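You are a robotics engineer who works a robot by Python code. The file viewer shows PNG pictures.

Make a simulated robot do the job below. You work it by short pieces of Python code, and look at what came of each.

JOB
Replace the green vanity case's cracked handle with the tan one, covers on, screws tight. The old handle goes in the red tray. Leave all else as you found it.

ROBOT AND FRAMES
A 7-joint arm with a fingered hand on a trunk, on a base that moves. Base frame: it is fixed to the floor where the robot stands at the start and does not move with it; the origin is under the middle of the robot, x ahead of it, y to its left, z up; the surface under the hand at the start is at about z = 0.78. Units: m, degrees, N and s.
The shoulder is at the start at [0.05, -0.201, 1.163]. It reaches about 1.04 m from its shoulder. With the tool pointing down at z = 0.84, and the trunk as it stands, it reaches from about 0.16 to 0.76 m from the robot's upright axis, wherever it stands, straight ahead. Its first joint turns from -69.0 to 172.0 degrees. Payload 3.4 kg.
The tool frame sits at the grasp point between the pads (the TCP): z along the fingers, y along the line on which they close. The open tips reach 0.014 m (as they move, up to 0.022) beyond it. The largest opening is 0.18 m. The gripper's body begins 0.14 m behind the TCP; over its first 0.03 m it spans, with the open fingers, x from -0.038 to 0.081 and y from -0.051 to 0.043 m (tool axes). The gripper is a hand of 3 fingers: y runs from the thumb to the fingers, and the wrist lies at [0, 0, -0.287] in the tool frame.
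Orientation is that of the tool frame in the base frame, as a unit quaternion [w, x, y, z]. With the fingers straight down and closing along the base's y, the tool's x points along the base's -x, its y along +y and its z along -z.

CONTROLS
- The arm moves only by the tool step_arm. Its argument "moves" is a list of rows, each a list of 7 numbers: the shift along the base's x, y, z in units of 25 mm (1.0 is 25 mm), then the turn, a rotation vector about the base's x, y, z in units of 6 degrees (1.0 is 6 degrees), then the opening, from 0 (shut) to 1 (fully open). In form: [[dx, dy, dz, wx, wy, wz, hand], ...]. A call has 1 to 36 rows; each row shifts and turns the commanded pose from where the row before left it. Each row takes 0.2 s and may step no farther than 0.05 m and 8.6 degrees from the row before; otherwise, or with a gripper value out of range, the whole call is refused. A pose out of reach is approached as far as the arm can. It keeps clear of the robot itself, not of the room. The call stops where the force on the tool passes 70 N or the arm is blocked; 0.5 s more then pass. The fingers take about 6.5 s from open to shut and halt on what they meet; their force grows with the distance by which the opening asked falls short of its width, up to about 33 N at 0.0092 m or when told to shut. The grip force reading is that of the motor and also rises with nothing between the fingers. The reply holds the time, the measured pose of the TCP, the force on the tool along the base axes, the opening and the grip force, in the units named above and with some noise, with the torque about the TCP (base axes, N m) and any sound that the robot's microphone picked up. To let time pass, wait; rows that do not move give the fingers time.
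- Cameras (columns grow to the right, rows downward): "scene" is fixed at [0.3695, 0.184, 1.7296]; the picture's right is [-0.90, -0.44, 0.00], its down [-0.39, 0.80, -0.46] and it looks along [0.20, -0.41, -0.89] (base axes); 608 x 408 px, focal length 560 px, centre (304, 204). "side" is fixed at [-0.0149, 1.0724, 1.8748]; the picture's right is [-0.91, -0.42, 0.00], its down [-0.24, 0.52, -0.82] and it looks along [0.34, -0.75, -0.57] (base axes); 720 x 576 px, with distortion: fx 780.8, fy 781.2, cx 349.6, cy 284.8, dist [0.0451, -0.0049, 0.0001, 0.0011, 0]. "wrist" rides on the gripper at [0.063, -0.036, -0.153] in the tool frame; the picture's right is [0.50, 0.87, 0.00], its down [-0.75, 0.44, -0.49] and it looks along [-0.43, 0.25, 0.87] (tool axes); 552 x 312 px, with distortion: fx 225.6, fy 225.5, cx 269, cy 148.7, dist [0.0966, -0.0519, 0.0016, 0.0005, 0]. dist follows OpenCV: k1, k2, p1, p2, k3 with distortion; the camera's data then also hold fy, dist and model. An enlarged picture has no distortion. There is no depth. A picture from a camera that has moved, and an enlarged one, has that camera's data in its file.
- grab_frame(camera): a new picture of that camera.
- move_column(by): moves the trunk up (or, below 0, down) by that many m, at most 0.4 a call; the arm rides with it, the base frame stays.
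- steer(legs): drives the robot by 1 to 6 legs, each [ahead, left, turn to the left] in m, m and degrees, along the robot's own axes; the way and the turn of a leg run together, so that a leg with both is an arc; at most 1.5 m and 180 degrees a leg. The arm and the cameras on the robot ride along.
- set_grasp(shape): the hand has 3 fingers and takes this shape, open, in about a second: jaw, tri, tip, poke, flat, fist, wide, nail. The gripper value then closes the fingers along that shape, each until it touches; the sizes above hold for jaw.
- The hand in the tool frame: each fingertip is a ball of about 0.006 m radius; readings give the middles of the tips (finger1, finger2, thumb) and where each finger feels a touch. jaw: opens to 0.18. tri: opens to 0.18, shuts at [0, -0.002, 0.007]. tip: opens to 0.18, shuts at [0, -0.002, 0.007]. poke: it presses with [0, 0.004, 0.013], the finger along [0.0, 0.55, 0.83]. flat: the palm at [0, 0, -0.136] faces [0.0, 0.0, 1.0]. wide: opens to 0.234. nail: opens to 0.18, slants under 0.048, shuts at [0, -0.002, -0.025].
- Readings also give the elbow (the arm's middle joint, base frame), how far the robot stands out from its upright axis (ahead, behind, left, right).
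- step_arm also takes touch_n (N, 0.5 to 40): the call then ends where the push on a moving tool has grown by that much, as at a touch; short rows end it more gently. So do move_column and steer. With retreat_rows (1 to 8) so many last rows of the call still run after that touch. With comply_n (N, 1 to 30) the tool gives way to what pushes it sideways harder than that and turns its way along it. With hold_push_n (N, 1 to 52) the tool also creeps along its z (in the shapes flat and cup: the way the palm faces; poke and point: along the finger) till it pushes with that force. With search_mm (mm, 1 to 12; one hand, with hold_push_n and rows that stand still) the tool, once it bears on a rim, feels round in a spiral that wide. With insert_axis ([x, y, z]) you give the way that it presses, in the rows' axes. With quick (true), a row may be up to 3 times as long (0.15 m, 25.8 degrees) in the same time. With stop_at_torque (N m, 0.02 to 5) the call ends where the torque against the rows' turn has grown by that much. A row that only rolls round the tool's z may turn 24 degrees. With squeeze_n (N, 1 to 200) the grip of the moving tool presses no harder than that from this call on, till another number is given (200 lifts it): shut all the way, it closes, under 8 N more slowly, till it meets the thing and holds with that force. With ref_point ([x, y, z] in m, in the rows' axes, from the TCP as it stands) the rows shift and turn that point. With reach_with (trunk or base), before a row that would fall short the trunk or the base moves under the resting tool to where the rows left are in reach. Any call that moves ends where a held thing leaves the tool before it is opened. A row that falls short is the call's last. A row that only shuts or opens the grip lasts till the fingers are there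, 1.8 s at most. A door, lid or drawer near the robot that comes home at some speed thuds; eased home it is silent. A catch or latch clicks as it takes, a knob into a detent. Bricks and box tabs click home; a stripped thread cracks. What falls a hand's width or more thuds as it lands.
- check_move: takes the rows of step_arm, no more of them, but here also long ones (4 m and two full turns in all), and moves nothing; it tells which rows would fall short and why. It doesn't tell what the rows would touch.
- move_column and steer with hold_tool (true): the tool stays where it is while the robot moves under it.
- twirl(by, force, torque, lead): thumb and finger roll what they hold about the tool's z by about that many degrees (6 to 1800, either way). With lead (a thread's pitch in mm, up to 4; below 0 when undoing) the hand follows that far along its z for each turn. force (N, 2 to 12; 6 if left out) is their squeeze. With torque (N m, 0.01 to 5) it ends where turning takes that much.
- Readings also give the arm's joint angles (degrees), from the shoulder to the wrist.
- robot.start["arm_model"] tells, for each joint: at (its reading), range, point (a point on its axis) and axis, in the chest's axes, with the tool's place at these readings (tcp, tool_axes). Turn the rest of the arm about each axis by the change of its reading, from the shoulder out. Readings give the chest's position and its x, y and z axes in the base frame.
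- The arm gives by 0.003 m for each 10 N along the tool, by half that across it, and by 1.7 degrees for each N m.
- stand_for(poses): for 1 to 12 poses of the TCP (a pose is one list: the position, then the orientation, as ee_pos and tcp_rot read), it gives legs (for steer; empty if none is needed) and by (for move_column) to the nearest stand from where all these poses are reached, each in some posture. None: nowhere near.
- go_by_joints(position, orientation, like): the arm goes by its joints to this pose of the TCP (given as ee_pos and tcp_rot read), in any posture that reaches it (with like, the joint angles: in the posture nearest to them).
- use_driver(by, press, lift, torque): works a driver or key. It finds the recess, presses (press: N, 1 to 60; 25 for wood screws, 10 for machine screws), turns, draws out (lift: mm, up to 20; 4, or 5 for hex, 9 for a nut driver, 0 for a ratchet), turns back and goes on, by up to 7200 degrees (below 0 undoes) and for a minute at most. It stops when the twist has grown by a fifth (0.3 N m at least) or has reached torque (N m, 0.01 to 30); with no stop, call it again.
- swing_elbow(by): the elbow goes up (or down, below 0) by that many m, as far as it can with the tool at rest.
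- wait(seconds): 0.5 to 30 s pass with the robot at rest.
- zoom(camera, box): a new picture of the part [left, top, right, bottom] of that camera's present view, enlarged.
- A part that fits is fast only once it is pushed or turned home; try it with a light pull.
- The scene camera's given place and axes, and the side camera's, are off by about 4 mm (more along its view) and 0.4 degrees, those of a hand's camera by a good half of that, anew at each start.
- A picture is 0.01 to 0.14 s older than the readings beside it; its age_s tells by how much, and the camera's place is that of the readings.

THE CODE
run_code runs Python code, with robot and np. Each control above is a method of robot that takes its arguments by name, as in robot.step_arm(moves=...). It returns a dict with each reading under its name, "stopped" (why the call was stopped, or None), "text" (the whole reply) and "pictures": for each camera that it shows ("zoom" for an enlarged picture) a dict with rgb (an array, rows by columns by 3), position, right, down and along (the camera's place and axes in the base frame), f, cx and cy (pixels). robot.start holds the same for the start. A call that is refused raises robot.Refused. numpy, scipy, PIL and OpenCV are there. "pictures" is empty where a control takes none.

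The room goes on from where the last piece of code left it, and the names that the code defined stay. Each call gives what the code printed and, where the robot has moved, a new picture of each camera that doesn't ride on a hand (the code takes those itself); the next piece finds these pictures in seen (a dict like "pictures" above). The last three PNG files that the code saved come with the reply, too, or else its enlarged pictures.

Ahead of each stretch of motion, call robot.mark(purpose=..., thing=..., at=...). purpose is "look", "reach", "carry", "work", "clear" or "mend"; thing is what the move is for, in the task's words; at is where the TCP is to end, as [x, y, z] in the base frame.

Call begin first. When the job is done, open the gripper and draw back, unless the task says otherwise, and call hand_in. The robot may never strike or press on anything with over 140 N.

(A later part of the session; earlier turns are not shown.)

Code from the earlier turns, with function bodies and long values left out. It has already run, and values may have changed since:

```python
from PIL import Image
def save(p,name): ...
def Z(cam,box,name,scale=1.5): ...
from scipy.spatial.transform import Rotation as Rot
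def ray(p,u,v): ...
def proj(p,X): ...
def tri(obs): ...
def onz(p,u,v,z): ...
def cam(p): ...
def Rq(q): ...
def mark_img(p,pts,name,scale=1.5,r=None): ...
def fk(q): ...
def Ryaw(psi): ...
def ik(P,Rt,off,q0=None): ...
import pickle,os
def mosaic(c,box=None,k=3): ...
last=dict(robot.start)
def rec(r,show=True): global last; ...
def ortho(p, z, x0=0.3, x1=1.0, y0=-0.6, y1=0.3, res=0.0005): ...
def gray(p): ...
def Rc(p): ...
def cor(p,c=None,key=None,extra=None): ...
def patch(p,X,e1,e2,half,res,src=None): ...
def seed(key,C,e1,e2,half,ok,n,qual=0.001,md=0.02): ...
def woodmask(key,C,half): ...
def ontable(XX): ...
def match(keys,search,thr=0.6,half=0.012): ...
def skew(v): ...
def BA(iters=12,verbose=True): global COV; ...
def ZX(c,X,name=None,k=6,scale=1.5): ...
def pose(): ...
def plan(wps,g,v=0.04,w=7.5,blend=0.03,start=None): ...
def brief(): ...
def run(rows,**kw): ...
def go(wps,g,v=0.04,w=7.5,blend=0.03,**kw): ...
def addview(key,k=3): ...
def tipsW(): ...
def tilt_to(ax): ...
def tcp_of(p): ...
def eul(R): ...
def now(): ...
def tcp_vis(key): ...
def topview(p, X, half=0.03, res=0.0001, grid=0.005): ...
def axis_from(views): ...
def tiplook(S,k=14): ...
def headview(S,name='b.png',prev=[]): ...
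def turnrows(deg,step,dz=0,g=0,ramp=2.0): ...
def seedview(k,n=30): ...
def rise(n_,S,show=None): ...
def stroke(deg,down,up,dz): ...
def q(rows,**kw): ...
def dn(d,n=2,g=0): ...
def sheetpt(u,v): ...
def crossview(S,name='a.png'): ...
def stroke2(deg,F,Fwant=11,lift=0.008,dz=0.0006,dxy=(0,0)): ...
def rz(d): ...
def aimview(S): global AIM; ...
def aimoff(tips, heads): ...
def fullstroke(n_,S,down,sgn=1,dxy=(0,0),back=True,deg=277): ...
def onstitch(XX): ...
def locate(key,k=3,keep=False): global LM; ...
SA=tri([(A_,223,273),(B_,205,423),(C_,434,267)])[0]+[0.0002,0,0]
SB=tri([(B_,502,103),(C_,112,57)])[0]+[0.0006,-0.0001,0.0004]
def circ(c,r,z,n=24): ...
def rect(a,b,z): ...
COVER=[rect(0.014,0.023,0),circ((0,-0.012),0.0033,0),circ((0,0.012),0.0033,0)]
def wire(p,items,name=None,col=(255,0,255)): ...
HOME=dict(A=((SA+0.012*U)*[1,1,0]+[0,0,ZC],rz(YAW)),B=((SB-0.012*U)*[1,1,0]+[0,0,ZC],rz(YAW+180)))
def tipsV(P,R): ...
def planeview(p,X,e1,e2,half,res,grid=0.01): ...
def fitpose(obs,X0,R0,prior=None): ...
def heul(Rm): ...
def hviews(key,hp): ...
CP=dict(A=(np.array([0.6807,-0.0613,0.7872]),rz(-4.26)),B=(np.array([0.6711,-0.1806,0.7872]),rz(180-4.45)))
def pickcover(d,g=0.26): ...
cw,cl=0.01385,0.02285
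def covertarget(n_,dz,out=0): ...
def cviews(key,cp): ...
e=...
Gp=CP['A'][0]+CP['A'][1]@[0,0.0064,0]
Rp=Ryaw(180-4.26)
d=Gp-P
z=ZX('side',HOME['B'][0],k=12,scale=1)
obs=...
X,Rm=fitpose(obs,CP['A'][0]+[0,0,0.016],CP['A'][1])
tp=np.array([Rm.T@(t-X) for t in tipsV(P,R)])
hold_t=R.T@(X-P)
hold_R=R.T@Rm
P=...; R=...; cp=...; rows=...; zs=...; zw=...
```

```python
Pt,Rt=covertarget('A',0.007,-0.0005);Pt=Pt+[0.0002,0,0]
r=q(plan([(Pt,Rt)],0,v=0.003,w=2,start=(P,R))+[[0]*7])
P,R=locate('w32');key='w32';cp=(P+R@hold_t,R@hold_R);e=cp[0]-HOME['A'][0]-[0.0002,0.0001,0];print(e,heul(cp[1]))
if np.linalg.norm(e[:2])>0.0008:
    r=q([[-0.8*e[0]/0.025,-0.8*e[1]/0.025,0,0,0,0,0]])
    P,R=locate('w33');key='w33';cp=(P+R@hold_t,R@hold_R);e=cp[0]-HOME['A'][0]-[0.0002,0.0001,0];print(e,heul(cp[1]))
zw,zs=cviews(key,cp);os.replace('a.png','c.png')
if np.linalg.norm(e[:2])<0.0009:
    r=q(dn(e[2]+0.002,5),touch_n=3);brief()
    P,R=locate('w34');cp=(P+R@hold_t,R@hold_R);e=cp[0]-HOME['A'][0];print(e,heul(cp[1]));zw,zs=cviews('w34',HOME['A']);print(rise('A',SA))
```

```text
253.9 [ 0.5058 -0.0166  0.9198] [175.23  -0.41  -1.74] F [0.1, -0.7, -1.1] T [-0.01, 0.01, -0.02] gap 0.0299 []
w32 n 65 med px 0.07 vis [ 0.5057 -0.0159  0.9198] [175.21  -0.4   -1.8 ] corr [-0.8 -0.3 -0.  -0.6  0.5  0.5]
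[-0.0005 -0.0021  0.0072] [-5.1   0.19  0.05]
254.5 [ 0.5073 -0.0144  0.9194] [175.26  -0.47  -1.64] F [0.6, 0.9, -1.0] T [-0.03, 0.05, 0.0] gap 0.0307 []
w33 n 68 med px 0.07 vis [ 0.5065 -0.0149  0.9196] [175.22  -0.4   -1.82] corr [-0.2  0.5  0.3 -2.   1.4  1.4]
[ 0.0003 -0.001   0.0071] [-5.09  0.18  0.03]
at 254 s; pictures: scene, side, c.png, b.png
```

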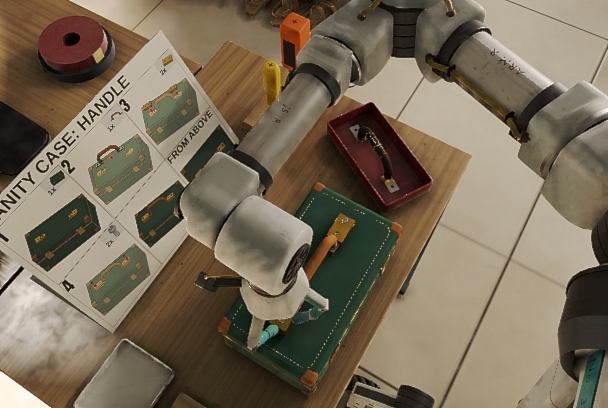

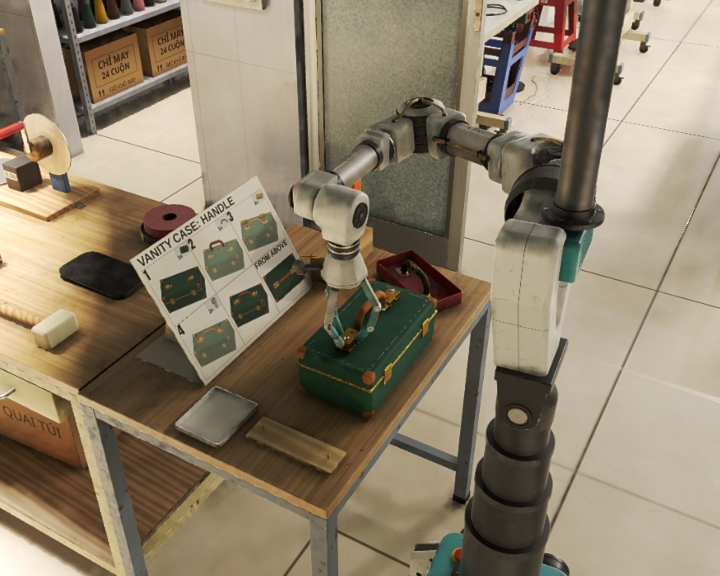

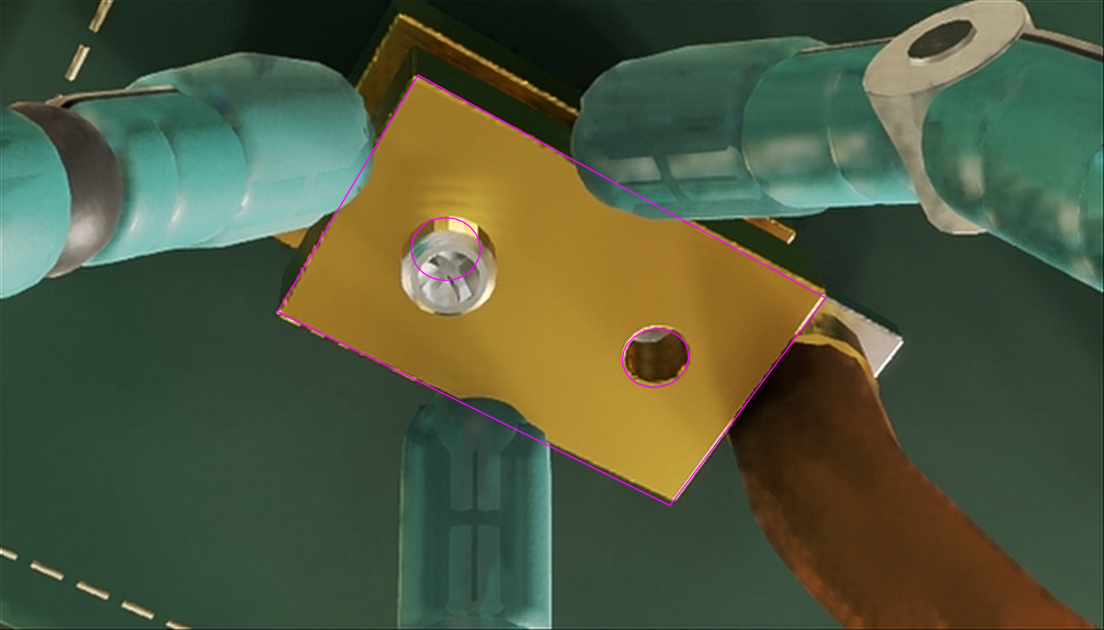

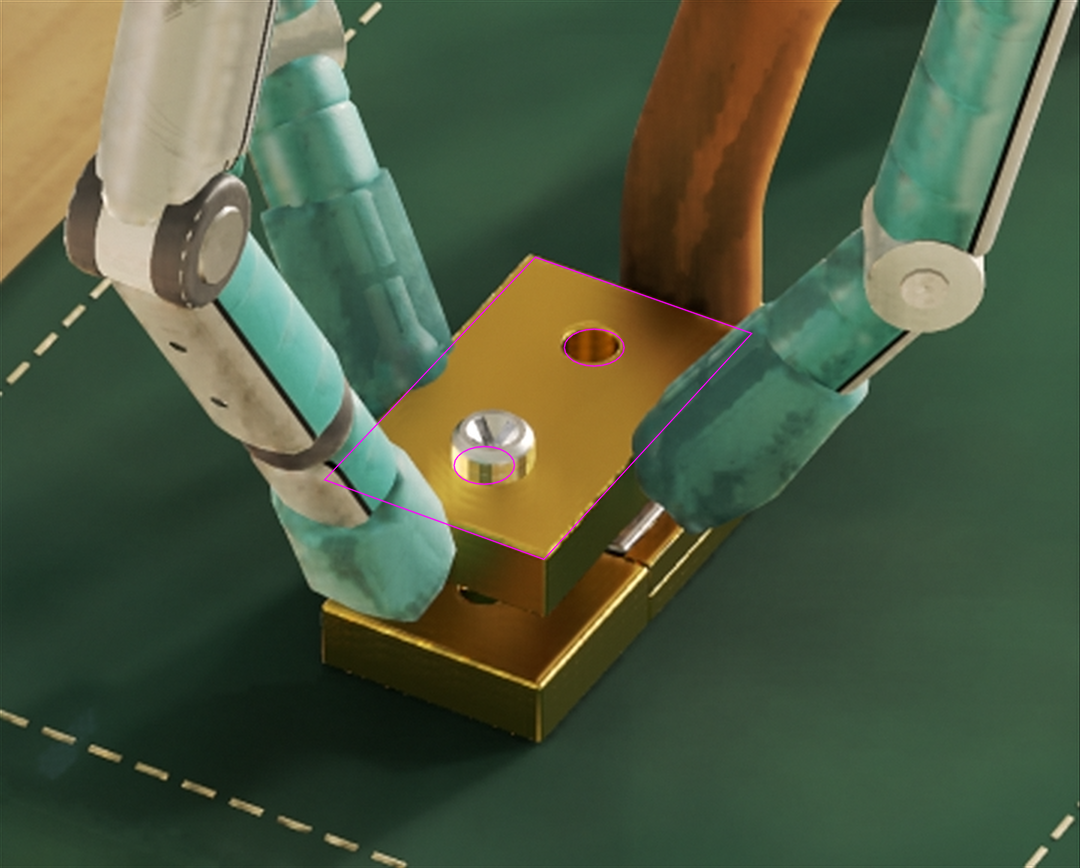

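```python
r=q([[-0.0003/0.025,0.001/0.025,-0.02,0,0,0,0]]+dn(0.0085,5),touch_n=3);brief()
P,R=locate('w34');cp=(P+R@hold_t,R@hold_R);e=cp[0]-HOME['A'][0];print(e,heul(cp[1]));zw,zs=cviews('w34',HOME['A']);print(rise('A',SA))
```

```text
256.1 [ 0.5041 -0.0139  0.911 ] [175.26  -0.43  -1.73] F [-0.5, 0.5, 0.9] T [0.0, 0.04, -0.03] gap 0.0303 []
t 256.1 P [ 0.505  -0.0135  0.9119] yaw,ry,rx [175.18  -0.39  -1.74] F [-0.5, 0.5, 0.9] T [0.0, 0.04, -0.03] gap 0.0303 grip 7.7 STOP: None
   tips [[0.015, 0.0093, 0.0056], [-0.0202, 0.012, 0.007], [0.0, -0.0182, 0.0058]] q [85.1, 35.4, -92.4, 117.9, -98.3, 88.9, -2.2]
    touch: [[0.0121, 0.0094, 0.006], [-0.0163, 0.0123, 0.0066], [0.0003, -0.013, 0.0056]]
    joints allow a turn about the tool's z of: [180.0, -170.0]
w34 n 64 med px 0.08 vis [ 0.5062 -0.0139  0.9114] [175.18  -0.4   -1.8 ] corr [ 1.  -1.9 -1.4 -0.8  0.   1.3]
[ 0.0002  0.0001 -0.0011] [-5.13  0.19  0.05]
(0.003, -0.0001, 0.92)
at 256 s; pictures: scene, side, a.png, b.png
```

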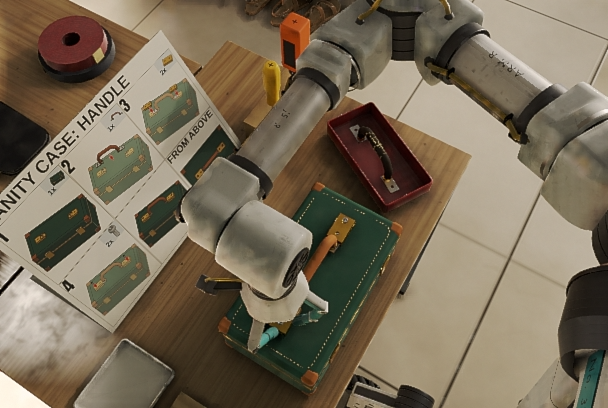

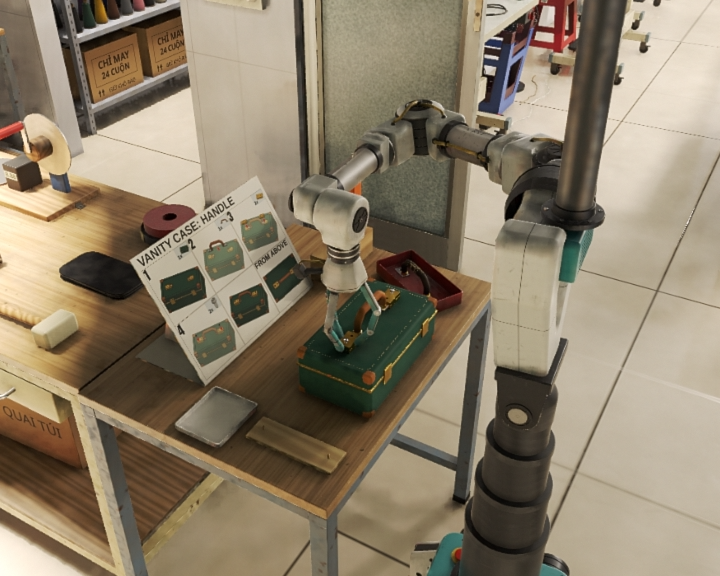

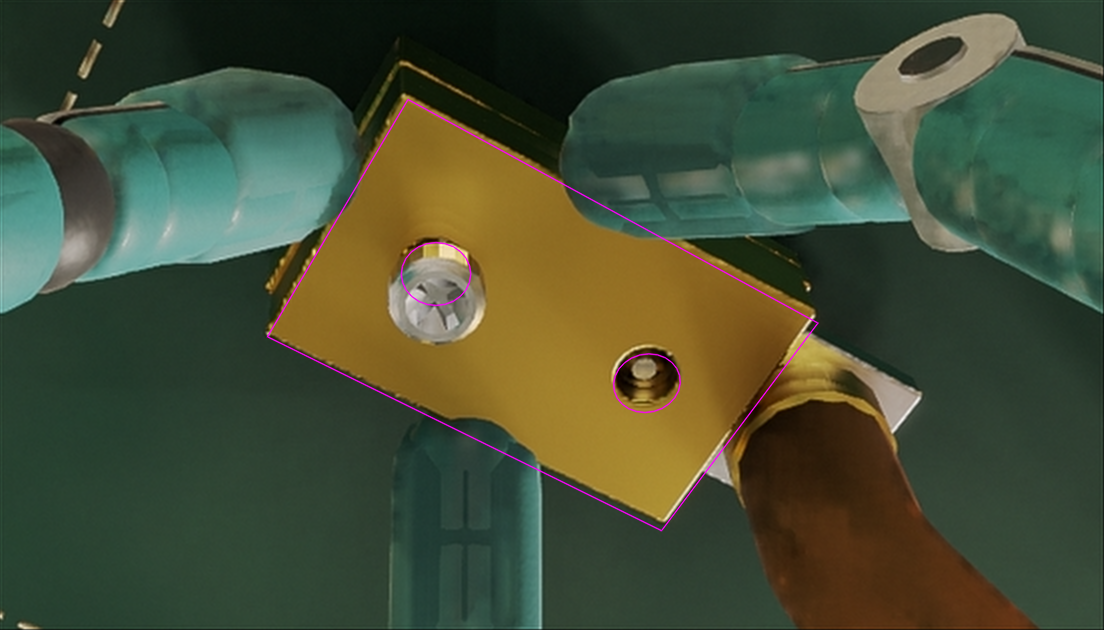

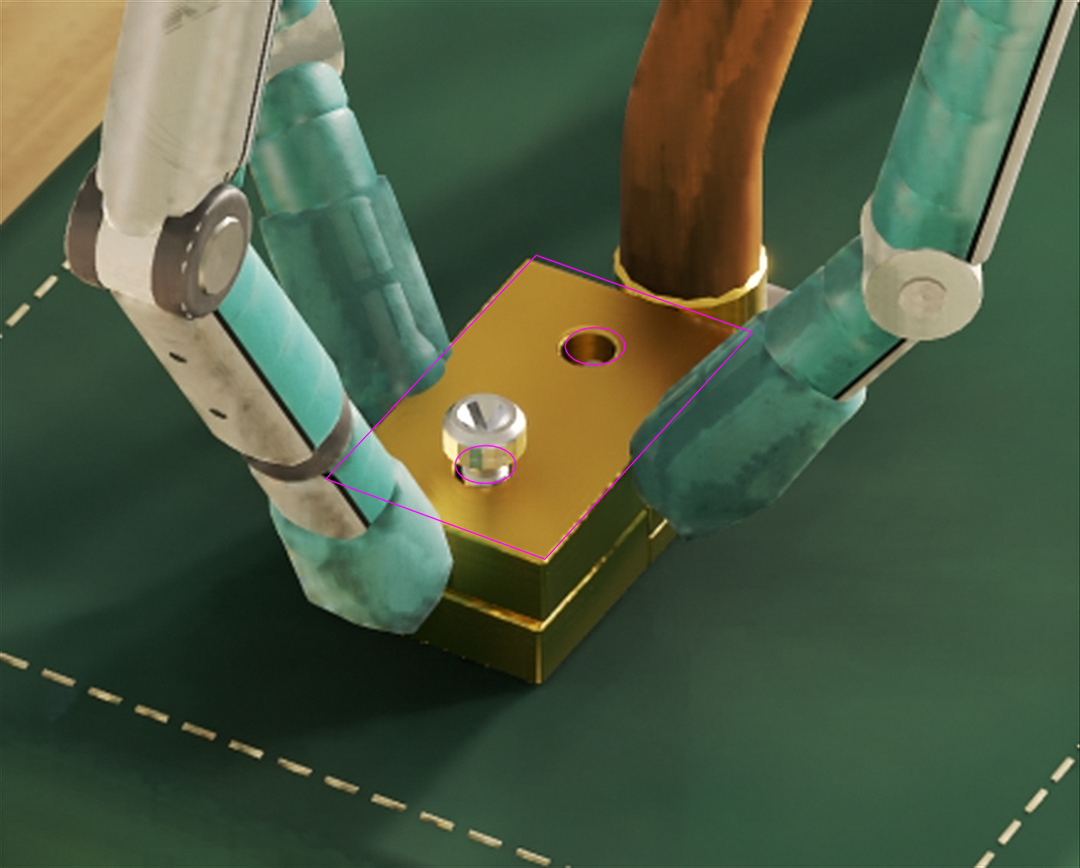

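```python
robot.mark(purpose='clear',thing='left cover',at=[0.51,-0.014,0.97])
r=q([[0]*6+[0.26]])
robot.mark(purpose='reach',thing='yellow screwdriver',at=[0.7185,-0.3955,0.935])
Pe=np.array([0.7185,-0.3965,0.998])
rows=plan([(P+[0,0.003,0.06],R),([0.62,-0.2,1.035],Ryaw(128)),(Pe+[0,0,0.045],Ryaw(84.5)),(Pe,None)],0.26,v=0.045,blend=0.03,start=(P,R))
r=q(rows+[[0]*6+[0.26]]);print(last['joint angles'])
P,R=locate('w35')
z1=cor(ZX('scene',[0.718,-0.395,0.87],'a.png',k=8,scale=1));z2=cor(ZX('side',[0.718,-0.395,0.915],'b.png',k=8));z3=cor(ZX('wrist',[0.718,-0.395,0.975],'c.png',k=4,scale=1.5),key='w35')
print(rise('A',SA),rise('B',SB))
```

```text
257.5 [ 0.5058 -0.0129  0.9105] [175.14  -0.32  -1.78] F [-0.3, -0.1, 0.0] T [-0.02, -0.02, 0.03] gap 0.0467 ['mean force: [0.06, 0.06, 0.23]']
261.3 [ 0.7192 -0.3979  0.9967] [84.73  0.38 -0.18] F [-0.6, 0.2, 0.3] T [0.01, -0.02, -0.01] gap 0.0467 []
[92.9, 61.5, -87.9, 71.1, -90.8, 93.7, 15.0]
w35 n 140 med px 0.04 vis [ 0.7195 -0.3976  0.997 ] [84.69  0.45 -0.09] corr [-0.4 -0.1 -0.2 -1.6  0.   0.8]
(0.0031000000000000003, -0.0001, 0.94) (0.0031000000000000003, 0.0, 0.93)
at 261 s; pictures: scene, side, a.png, b.png, c.png
```

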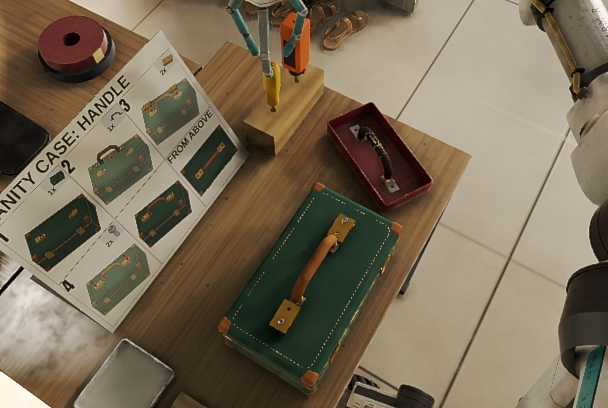

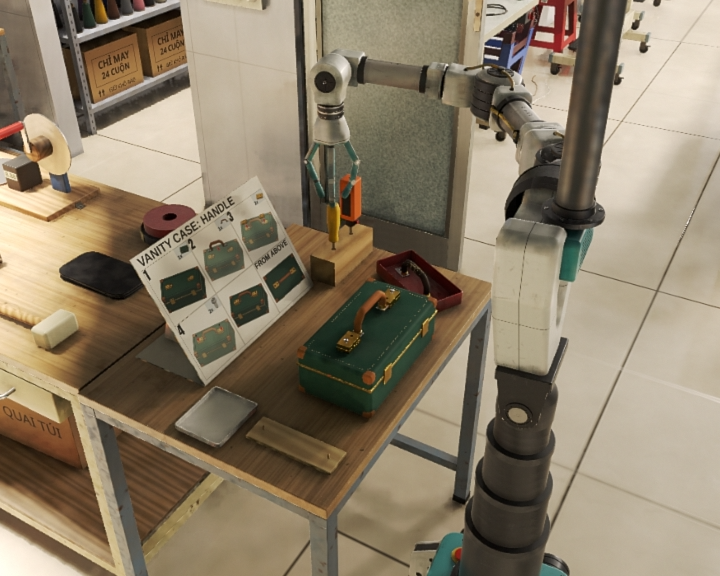

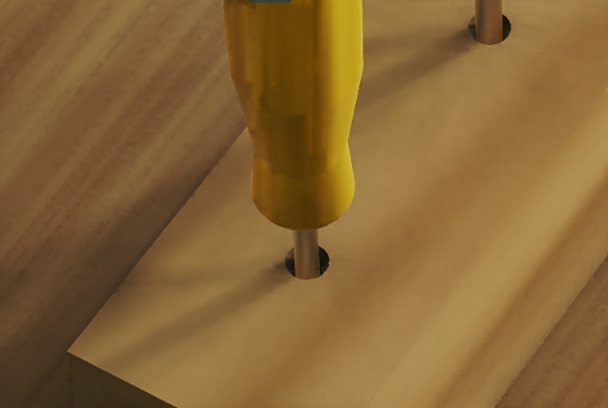

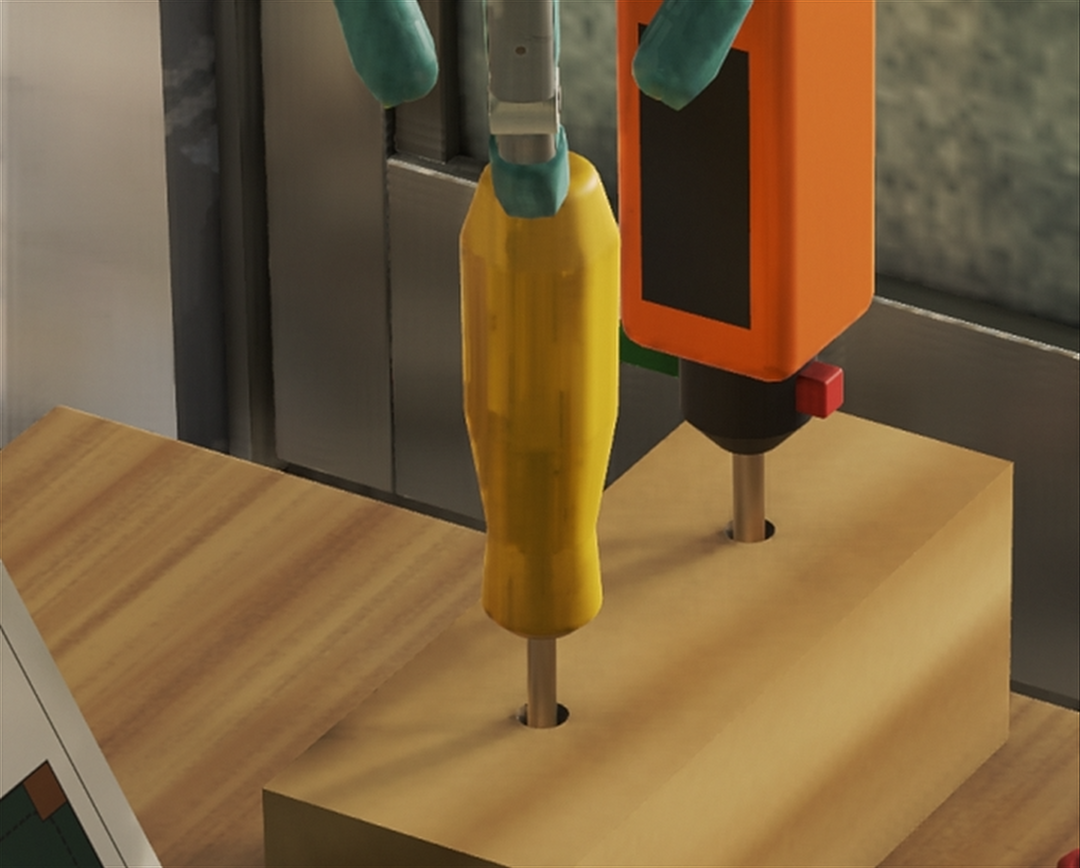

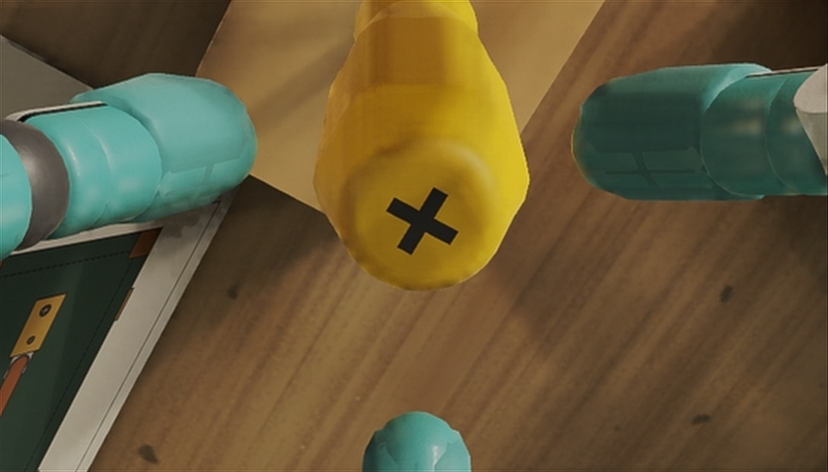

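```python
top=onz(z3,422,221,0.9747);sh=tri([(z1,307,263),(z2,542,716)])[0];HOLE=tri([(z1,307.5,262),(z2,542.5,715)])[0];ax=(top-sh)/np.linalg.norm(top-sh);print(top,sh,ax)
axh=ax+[-0.024,0.002,0];axh/=np.linalg.norm(axh);Rg=tilt_to(axh)@Ryaw(84.5);Pg=top-ax*0.047+axh*0.007
r=q(plan([(top+[0,0,0.005],Rg),(Pg,Rg)],0.23,v=0.018,blend=0.008,start=(P,R))+[[0]*6+[0.23]])
P,R=locate('w36');d=Pg-P;print(d)
if np.linalg.norm(d)<0.004:
    r=q([[*map(float,0.8*d/0.025*(np.linalg.norm(d)>0.0008)),0,0,0,0.22],[0]*7,[0]*7],squeeze_n=200);brief()
P,R=locate('w37')
zz=ZX('wrist',P+R@[0,0,-0.01],k=2.5,scale=1.5);mark_img(cor(zz,key='w37'),[P+R@[0,0,z] for z in (-0.04,0.066,0.087)],'c.png',1)
Image.fromarray(np.vstack([np.hstack([topview(cor(ZX(c,S,k=12,scale=1)),S+[0,0,0.0031],0.01,0.00005,0.002) for S in (SA,SB)]) for c in ('scene','side')])).save('a.png')
```

```text
[ 0.7179 -0.3968  0.9747] [ 0.7178 -0.3937  0.8485] [ 0.0007 -0.0244  0.9997]
263.1 [ 0.7166 -0.3942  0.9349] [84.73 -1.42  0.94] F [-0.1, -0.1, 0.3] T [-0.02, 0.01, 0.06] gap 0.0416 []
w36 n 126 med px 0.04 vis [ 0.7164 -0.3954  0.9344] [84.76 -1.44  0.91] corr [ 0.7 -1.2 -0.1  0.5  0.2 -0.4]
[ 0.0013 -0.0004  0.0003]
265.3 [ 0.7176 -0.3948  0.9358] [84.81 -1.28  0.91] F [-1.0, -0.5, -0.1] T [0.03, 0.11, -0.05] gap 0.0245 ['mean force: [-0.53, 0.22, 0.2]']
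t 265.3 P [ 0.7173 -0.3949  0.9366] yaw,ry,rx [84.74 -1.26  1.  ] F [-1.0, -0.5, -0.1] T [0.03, 0.11, -0.05] gap 0.0245 grip 32.9 STOP: None
   tips [[0.0151, 0.0097, 0.0066], [-0.0143, 0.01, 0.0061], [-0.0006, -0.013, 0.0058]] q [86.7, 63.0, -88.1, 72.9, -91.1, 85.4, 15.3]
    mean force: [-0.53, 0.22, 0.2]
    touch: [[0.0126, 0.0096, 0.0056], [-0.0117, 0.0074, 0.0061], [-0.0002, -0.0114, 0.0057]]
    joints allow a turn about the tool's z of: [150.0, -180.0]
w37 n 113 med px 0.04 vis [ 0.7182 -0.3955  0.9351] [84.75 -1.31  0.93] corr [-0.1 -1.3  0.2 -0.  -0.9  0.5]
at 265 s; pictures: scene, side, c.png, a.png
```

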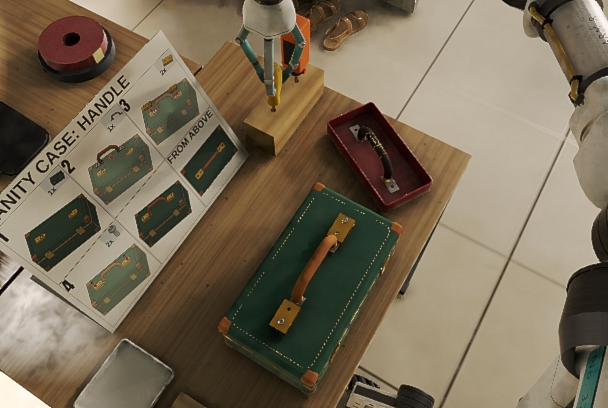

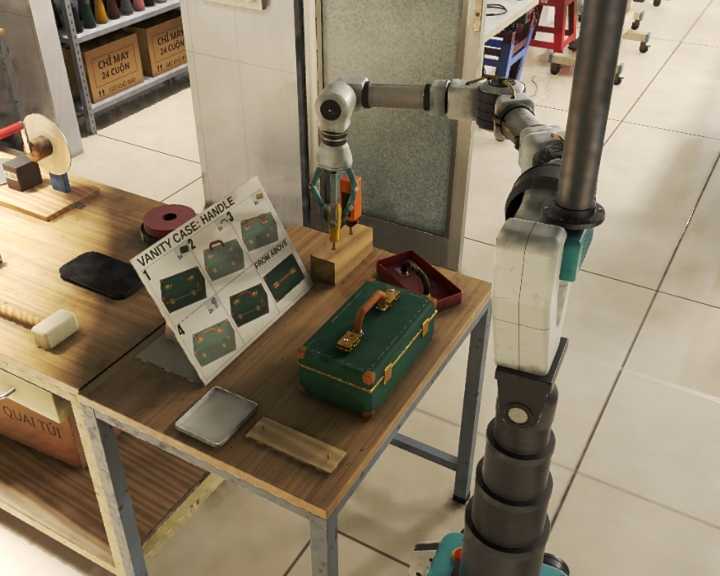

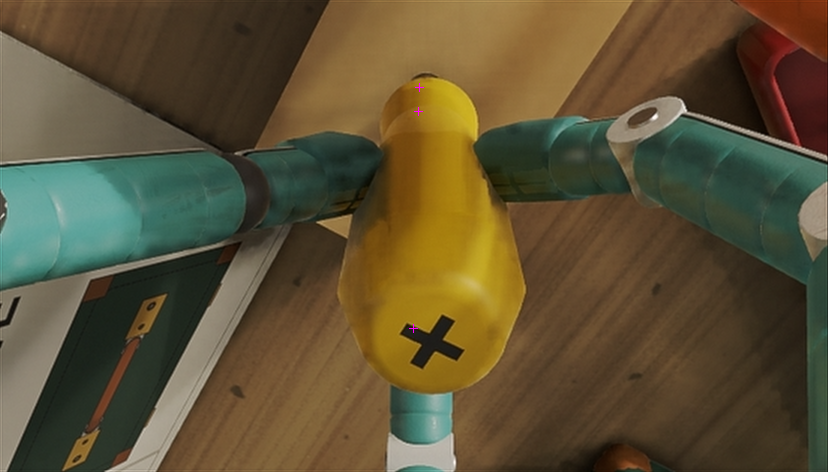

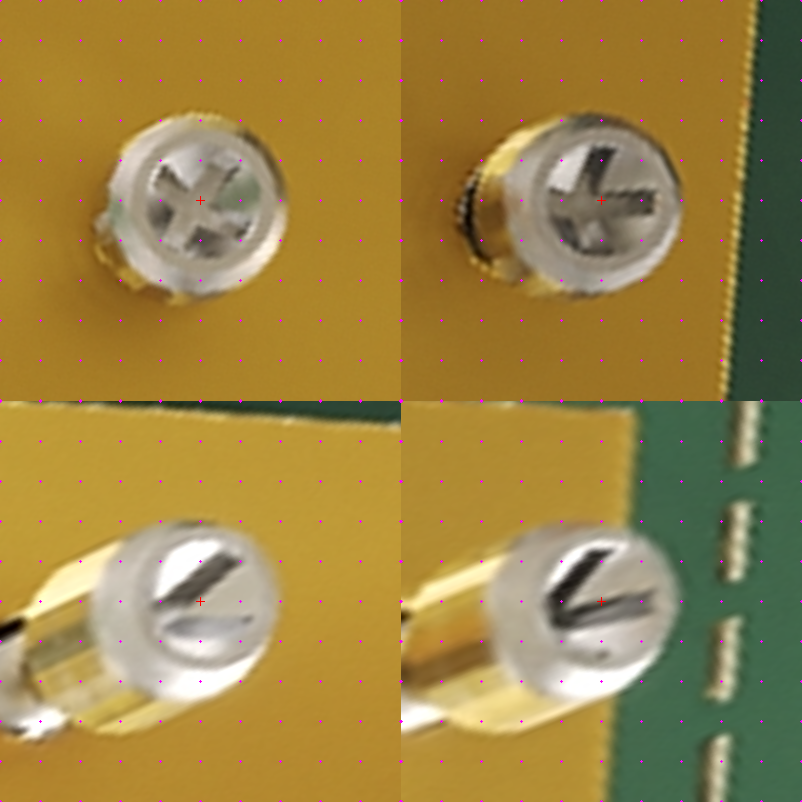

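```python
robot.mark(purpose='carry',thing='yellow screwdriver to the right cover screw',at=[0.486,-0.208,1.066])
Pm=np.array([HOLE[0]-0.001,HOLE[1]-0.001,1.0]);Rm_=Rot.from_matrix(np.array([R,Ryaw(84.5)])).mean().as_matrix()
rows=plan([(Pm+[0,0,0.022],Rm_)],0,v=0.02,start=(P,R))[:-2]
Pm=P+np.sum(rows,0)[:3]*0.025;Rm=R
for r_ in rows: Rm=Rot.from_rotvec(np.radians(np.array(r_[3:6])*6)).as_matrix()@Rm
Pe=SB+[0,0,0.0031+0.149+0.008]
rows+=plan([([Pm[0],Pm[1],1.08],Ryaw(88)),([0.6,-0.3,1.088],Ryaw(180)),(Pe+[0,0,0.012],Ryaw(266)),(Pe,None)],0,v=0.035,w=8.4,blend=0.04,start=(Pm,Rm))
print(len(rows));r=q(rows+[[0]*7]);print(last['joint angles'])
P,R=locate('w38');a,b,c=tiplook(SB)
```

```text
31
272.4 [ 0.4855 -0.2063  1.0709] [-94.21   0.29   0.08] F [0.8, -0.3, -0.4] T [0.0, 0.01, -0.02] gap 0.0245 []
[96.3, 69.8, -78.9, 125.3, -79.5, 102.0, -118.8]
w38 n 95 med px 0.05 vis [ 0.485  -0.2077  1.0703] [-94.22   0.25   0.05] corr [-1.2  0.6  1.1 -0.6  0.3  0.3]
[(408, 608, 3), (579, 720, 3), (315, 552, 3)]
at 272 s; pictures: scene, side, a.png
```

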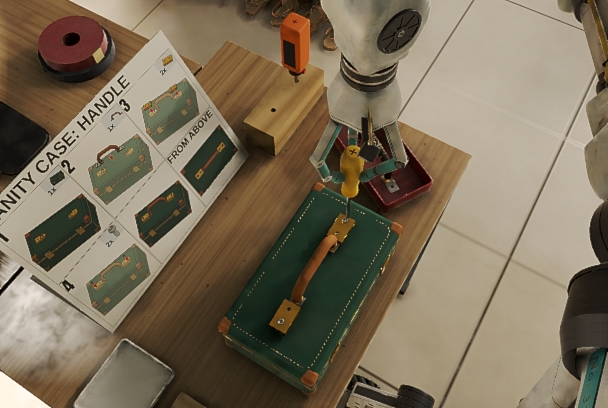

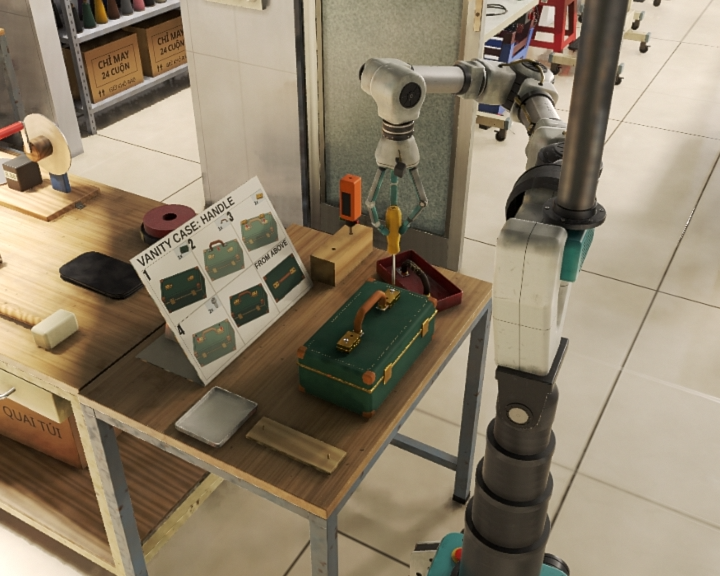

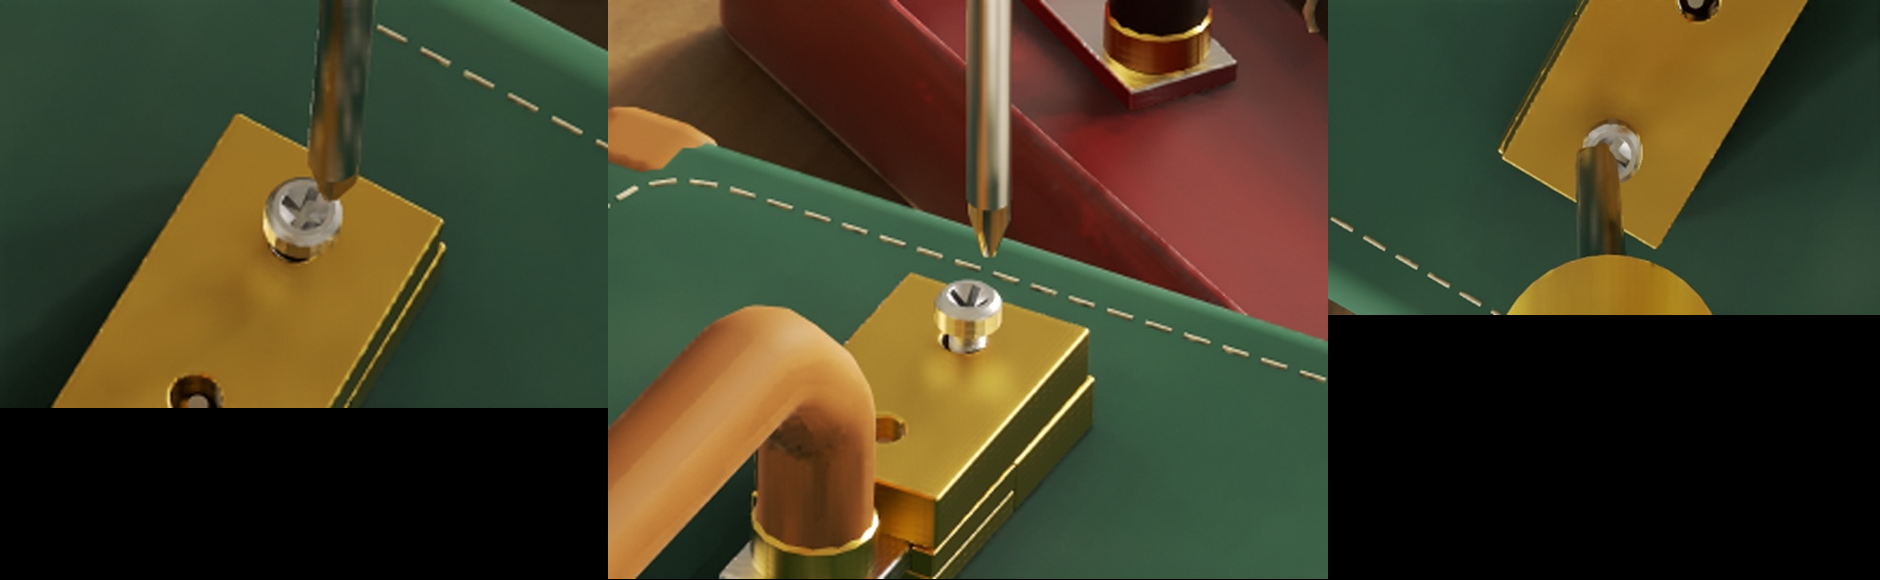

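```python
tip=tri([(a,333,199),(b,991-608,257)])[0];hd=tri([(a,304,209),(b,969-608,296)])[0];TIP=R.T@(tip-P);print(tip-hd,TIP,hd-SB)
robot.mark(purpose='work',thing='drive in the right cover screw',at=[0.486,-0.208,1.056])
Rt=Ryaw(266)
r=q(plan([(hd+[0,0,0.003]-Rt@TIP,Rt)],0,v=0.004,start=(P,R))+[[0]*7]);aimview(SB+[0,0,0.0031])
```

```text
[-0.0036  0.0014  0.0085] [ 0.0012 -0.0022  0.1488] [-0.0001  0.0002  0.0031]
273.6 [ 0.4889 -0.2078  1.0658] [-94.14   0.12  -0.28] F [0.4, -0.5, -0.2] T [-0.01, 0.01, -0.01] gap 0.0244 []
at 274 s; pictures: scene, side, a.png
```

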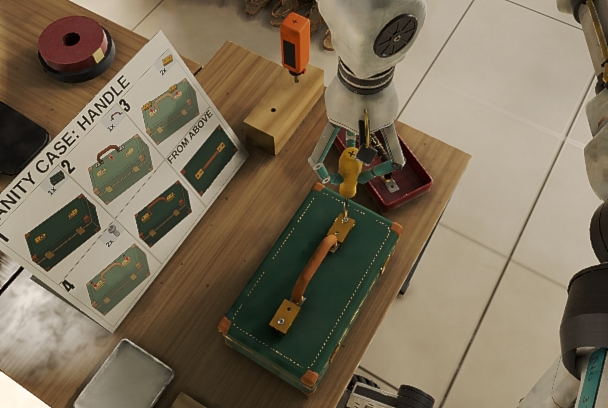

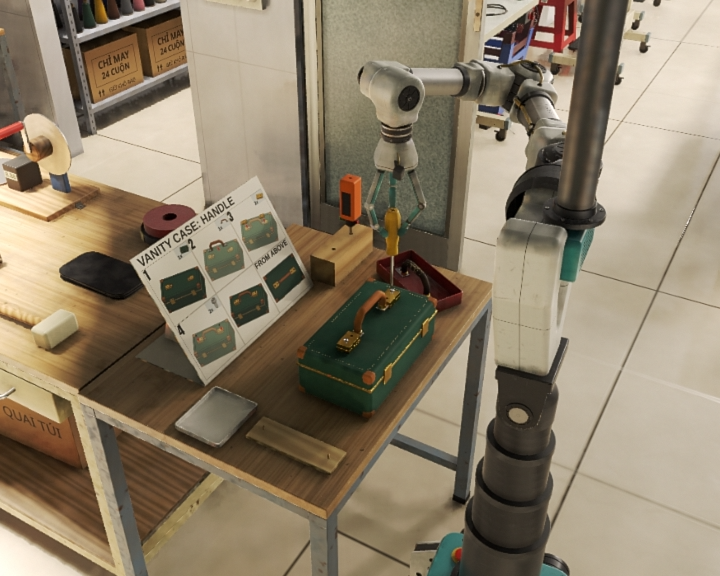

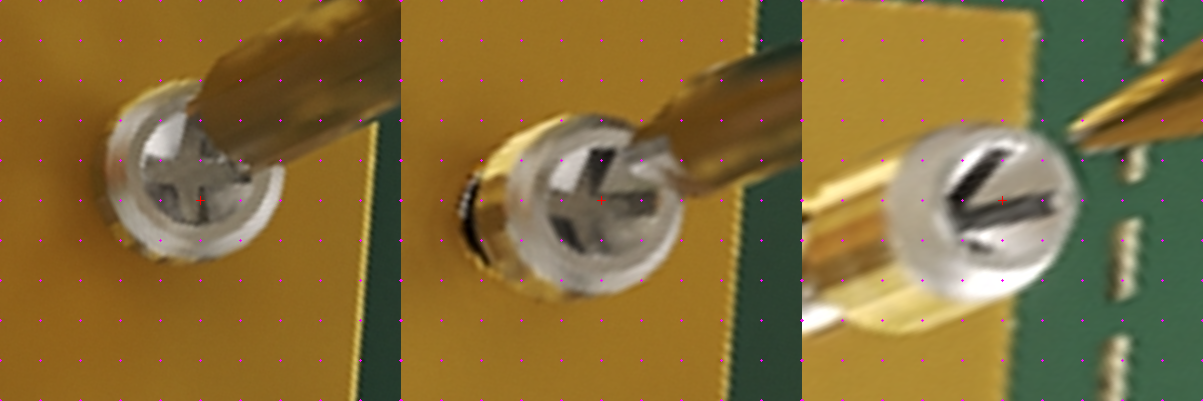

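```python
x=aimoff([None,(628,157),(1078,140)],[None,(602,201),(1001,201)])
r=q([[-x[0]/0.025,-x[1]/0.025,0,0,0,0,0],[0]*7]+dn(x[2]+0.0022+0.0022,3)+[[0]*7])
P,R=locate('w39');print('screw in tool',R.T@(SB+[0,0,0.001]-P),rise('B',SB));aimview(SB+[0,0,0.003])
```

```text
tip-head mm [1.7 0.  2.9] res [-0.1 -0.1  0.1  0.1]
274.8 [ 0.4868 -0.209   1.0607] [-94.18   0.04  -0.34] F [-0.4, -0.5, 3.9] T [0.03, 0.04, 0.0] gap 0.0246 []
w39 n 92 med px 0.05 vis [ 0.4862 -0.2081  1.0593] [-94.23   0.07  -0.32] corr [-0.1 -1.7  0.8  0.4 -0.7  0.5]
screw in tool [0.0012 0.     0.1483] (0.003, 0.0, 0.89)
at 275 s; pictures: scene, side, a.png
```

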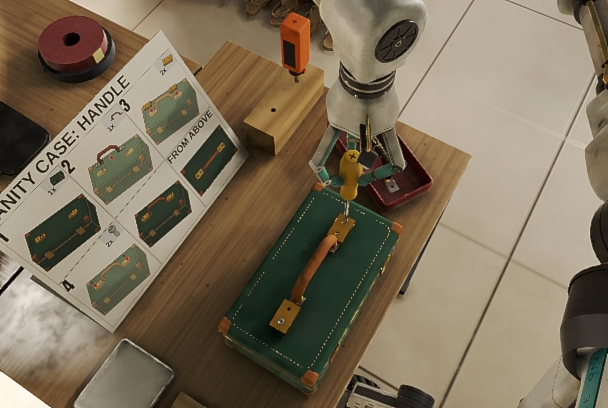

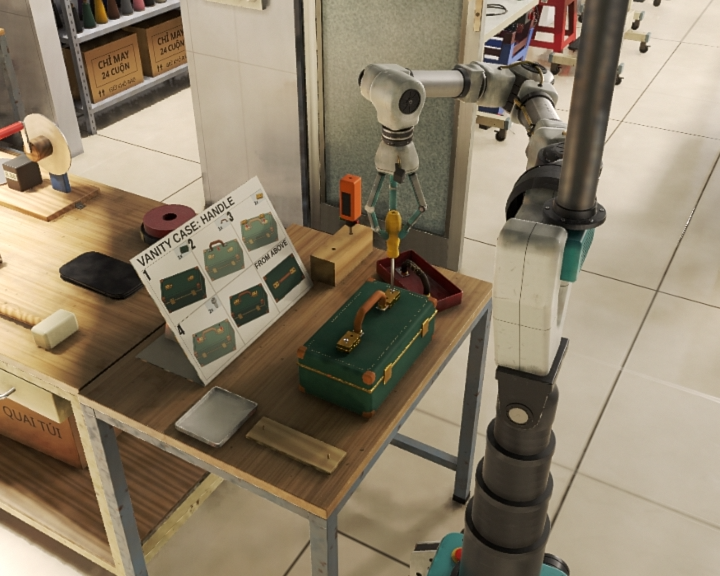

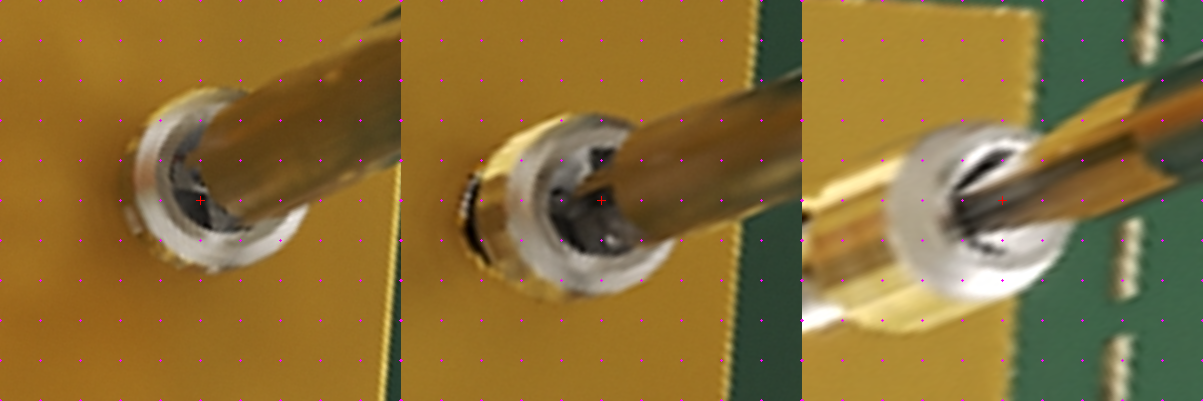

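```python
def instroke(n_,S,down,dxy=(0,0),back=True,deg=277,n=3):
    rows=dn(down,n)
    if np.hypot(*dxy)>0: rows=[[dxy[0]/0.025,dxy[1]/0.025,0,0,0,0,0]]+rows
    r=q(rows+turnrows(-deg,23.8,-0.0006,ramp=3),stop_at_torque=0.25);F=last['contact_force'][2];h=rise(n_,S);print('   rise',h,last['joint angles'][6])
    if back and not r['stopped']:
        up=0.005+0.0003*F;q(dn(-up,3)+turnrows(deg,23.8));h=rise(n_,S);print('   rise',h)
    aimview(S+[0,0,h[0]]);return h
h=instroke('B',SB,0.002,n=1)
```

```text
278.4 [ 0.4866 -0.2081  1.0576] [-10.92  -0.43   0.04] F [-0.8, 0.3, 7.8] T [0.01, 0.07, 0.0] gap 0.0245 []
   rise (0.0024000000000000002, 0.0001, 0.92) 157.4
282.3 [ 0.4862 -0.2084  1.0621] [-94.05   0.17  -0.05] F [-0.4, 0.1, 0.2] T [-0.01, 0.03, -0.04] gap 0.0 ['stopped in row 16: the held thing left the tool; the commanded pose is now the measured one']
   rise (0.0132, -0.0004, 0.57)
at 284 s; pictures: scene, side, a.png
```

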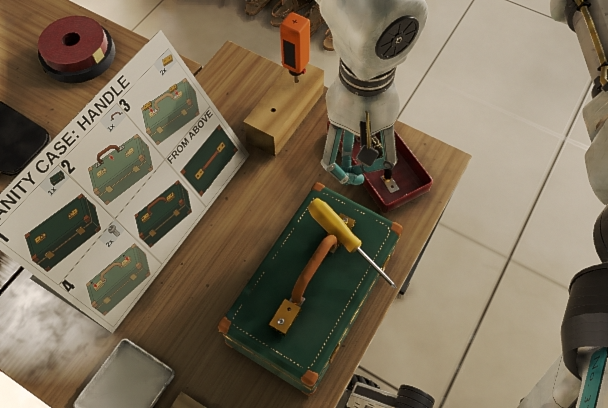

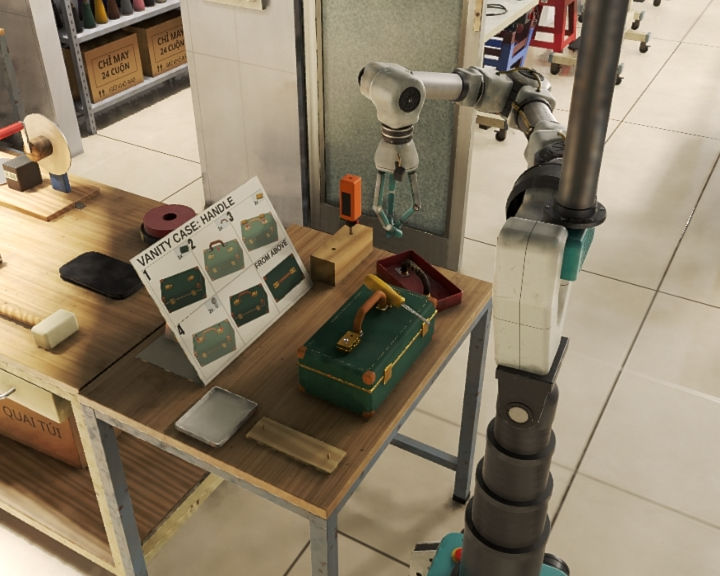

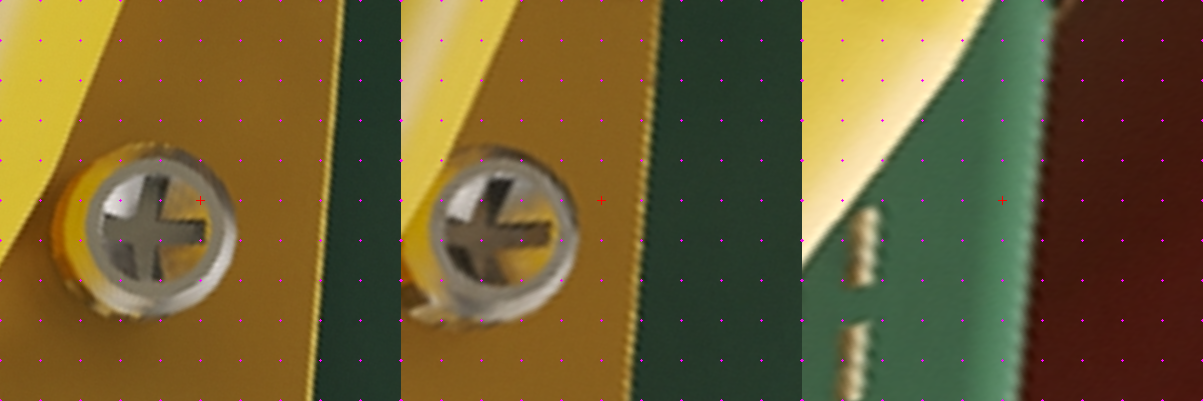

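```python
print(last['text'])
Xd=np.array([0.47,-0.2,0.92])
P,R=locate('w40')
d1=cor(ZX('scene',Xd,'a.png',k=3.6,scale=2));d2=cor(ZX('side',Xd,'b.png',k=7,scale=1.6));d3=cor(ZX('wrist',Xd,'c.png',k=1.7,scale=2.2),key='w40')
```

```text
time_s: 282.3
ee_pos: [0.4875, -0.2082, 1.0629]
tcp_rot: [0.002, 0.732, 0.682, -0.001]
contact_force: [-0.4, 0.1, 0.2]
torque: [-0.01, 0.03, -0.04]
finger_gap: 0.0
gripper_force: 32.7
shape: jaw
fingertips: [[0.001, -0.0121, 0.005], [0.0167, 0.0015, 0.0015], [0.0001, 0.0049, 0.0044]]
joint angles: [87.5, 69.2, -70.5, 125.5, -82.0, 104.0, -118.8]
elbow: [0.3282, -0.5096, 1.266]
joints allow a turn about the tool's z of: [290.0, -50.0]
trunk travel left (down, up): [-0.371, 0.171]
robot x, y, heading: [0.1368, 0.0394, 0.2]
stands out: [0.462, 0.287, 0.259, 0.633]
chest position: [0.143, 0.0348, 1.2646]
chest axes: [[0.9996, 0.0027, -0.0278], [-0.0026, 1.0, 0.0052], [0.0278, -0.0051, 0.9996]]
stopped in row 16: the held thing left the tool; the commanded pose is now the measured one
w40 n 98 med px 0.06 vis [ 0.4868 -0.2083  1.0622] [-94.03   0.09  -0.09] corr [ 0.3  0.  -0.1 -1.   1.3 -0.6]
at 294 s; pictures: a.png, b.png, c.png
```

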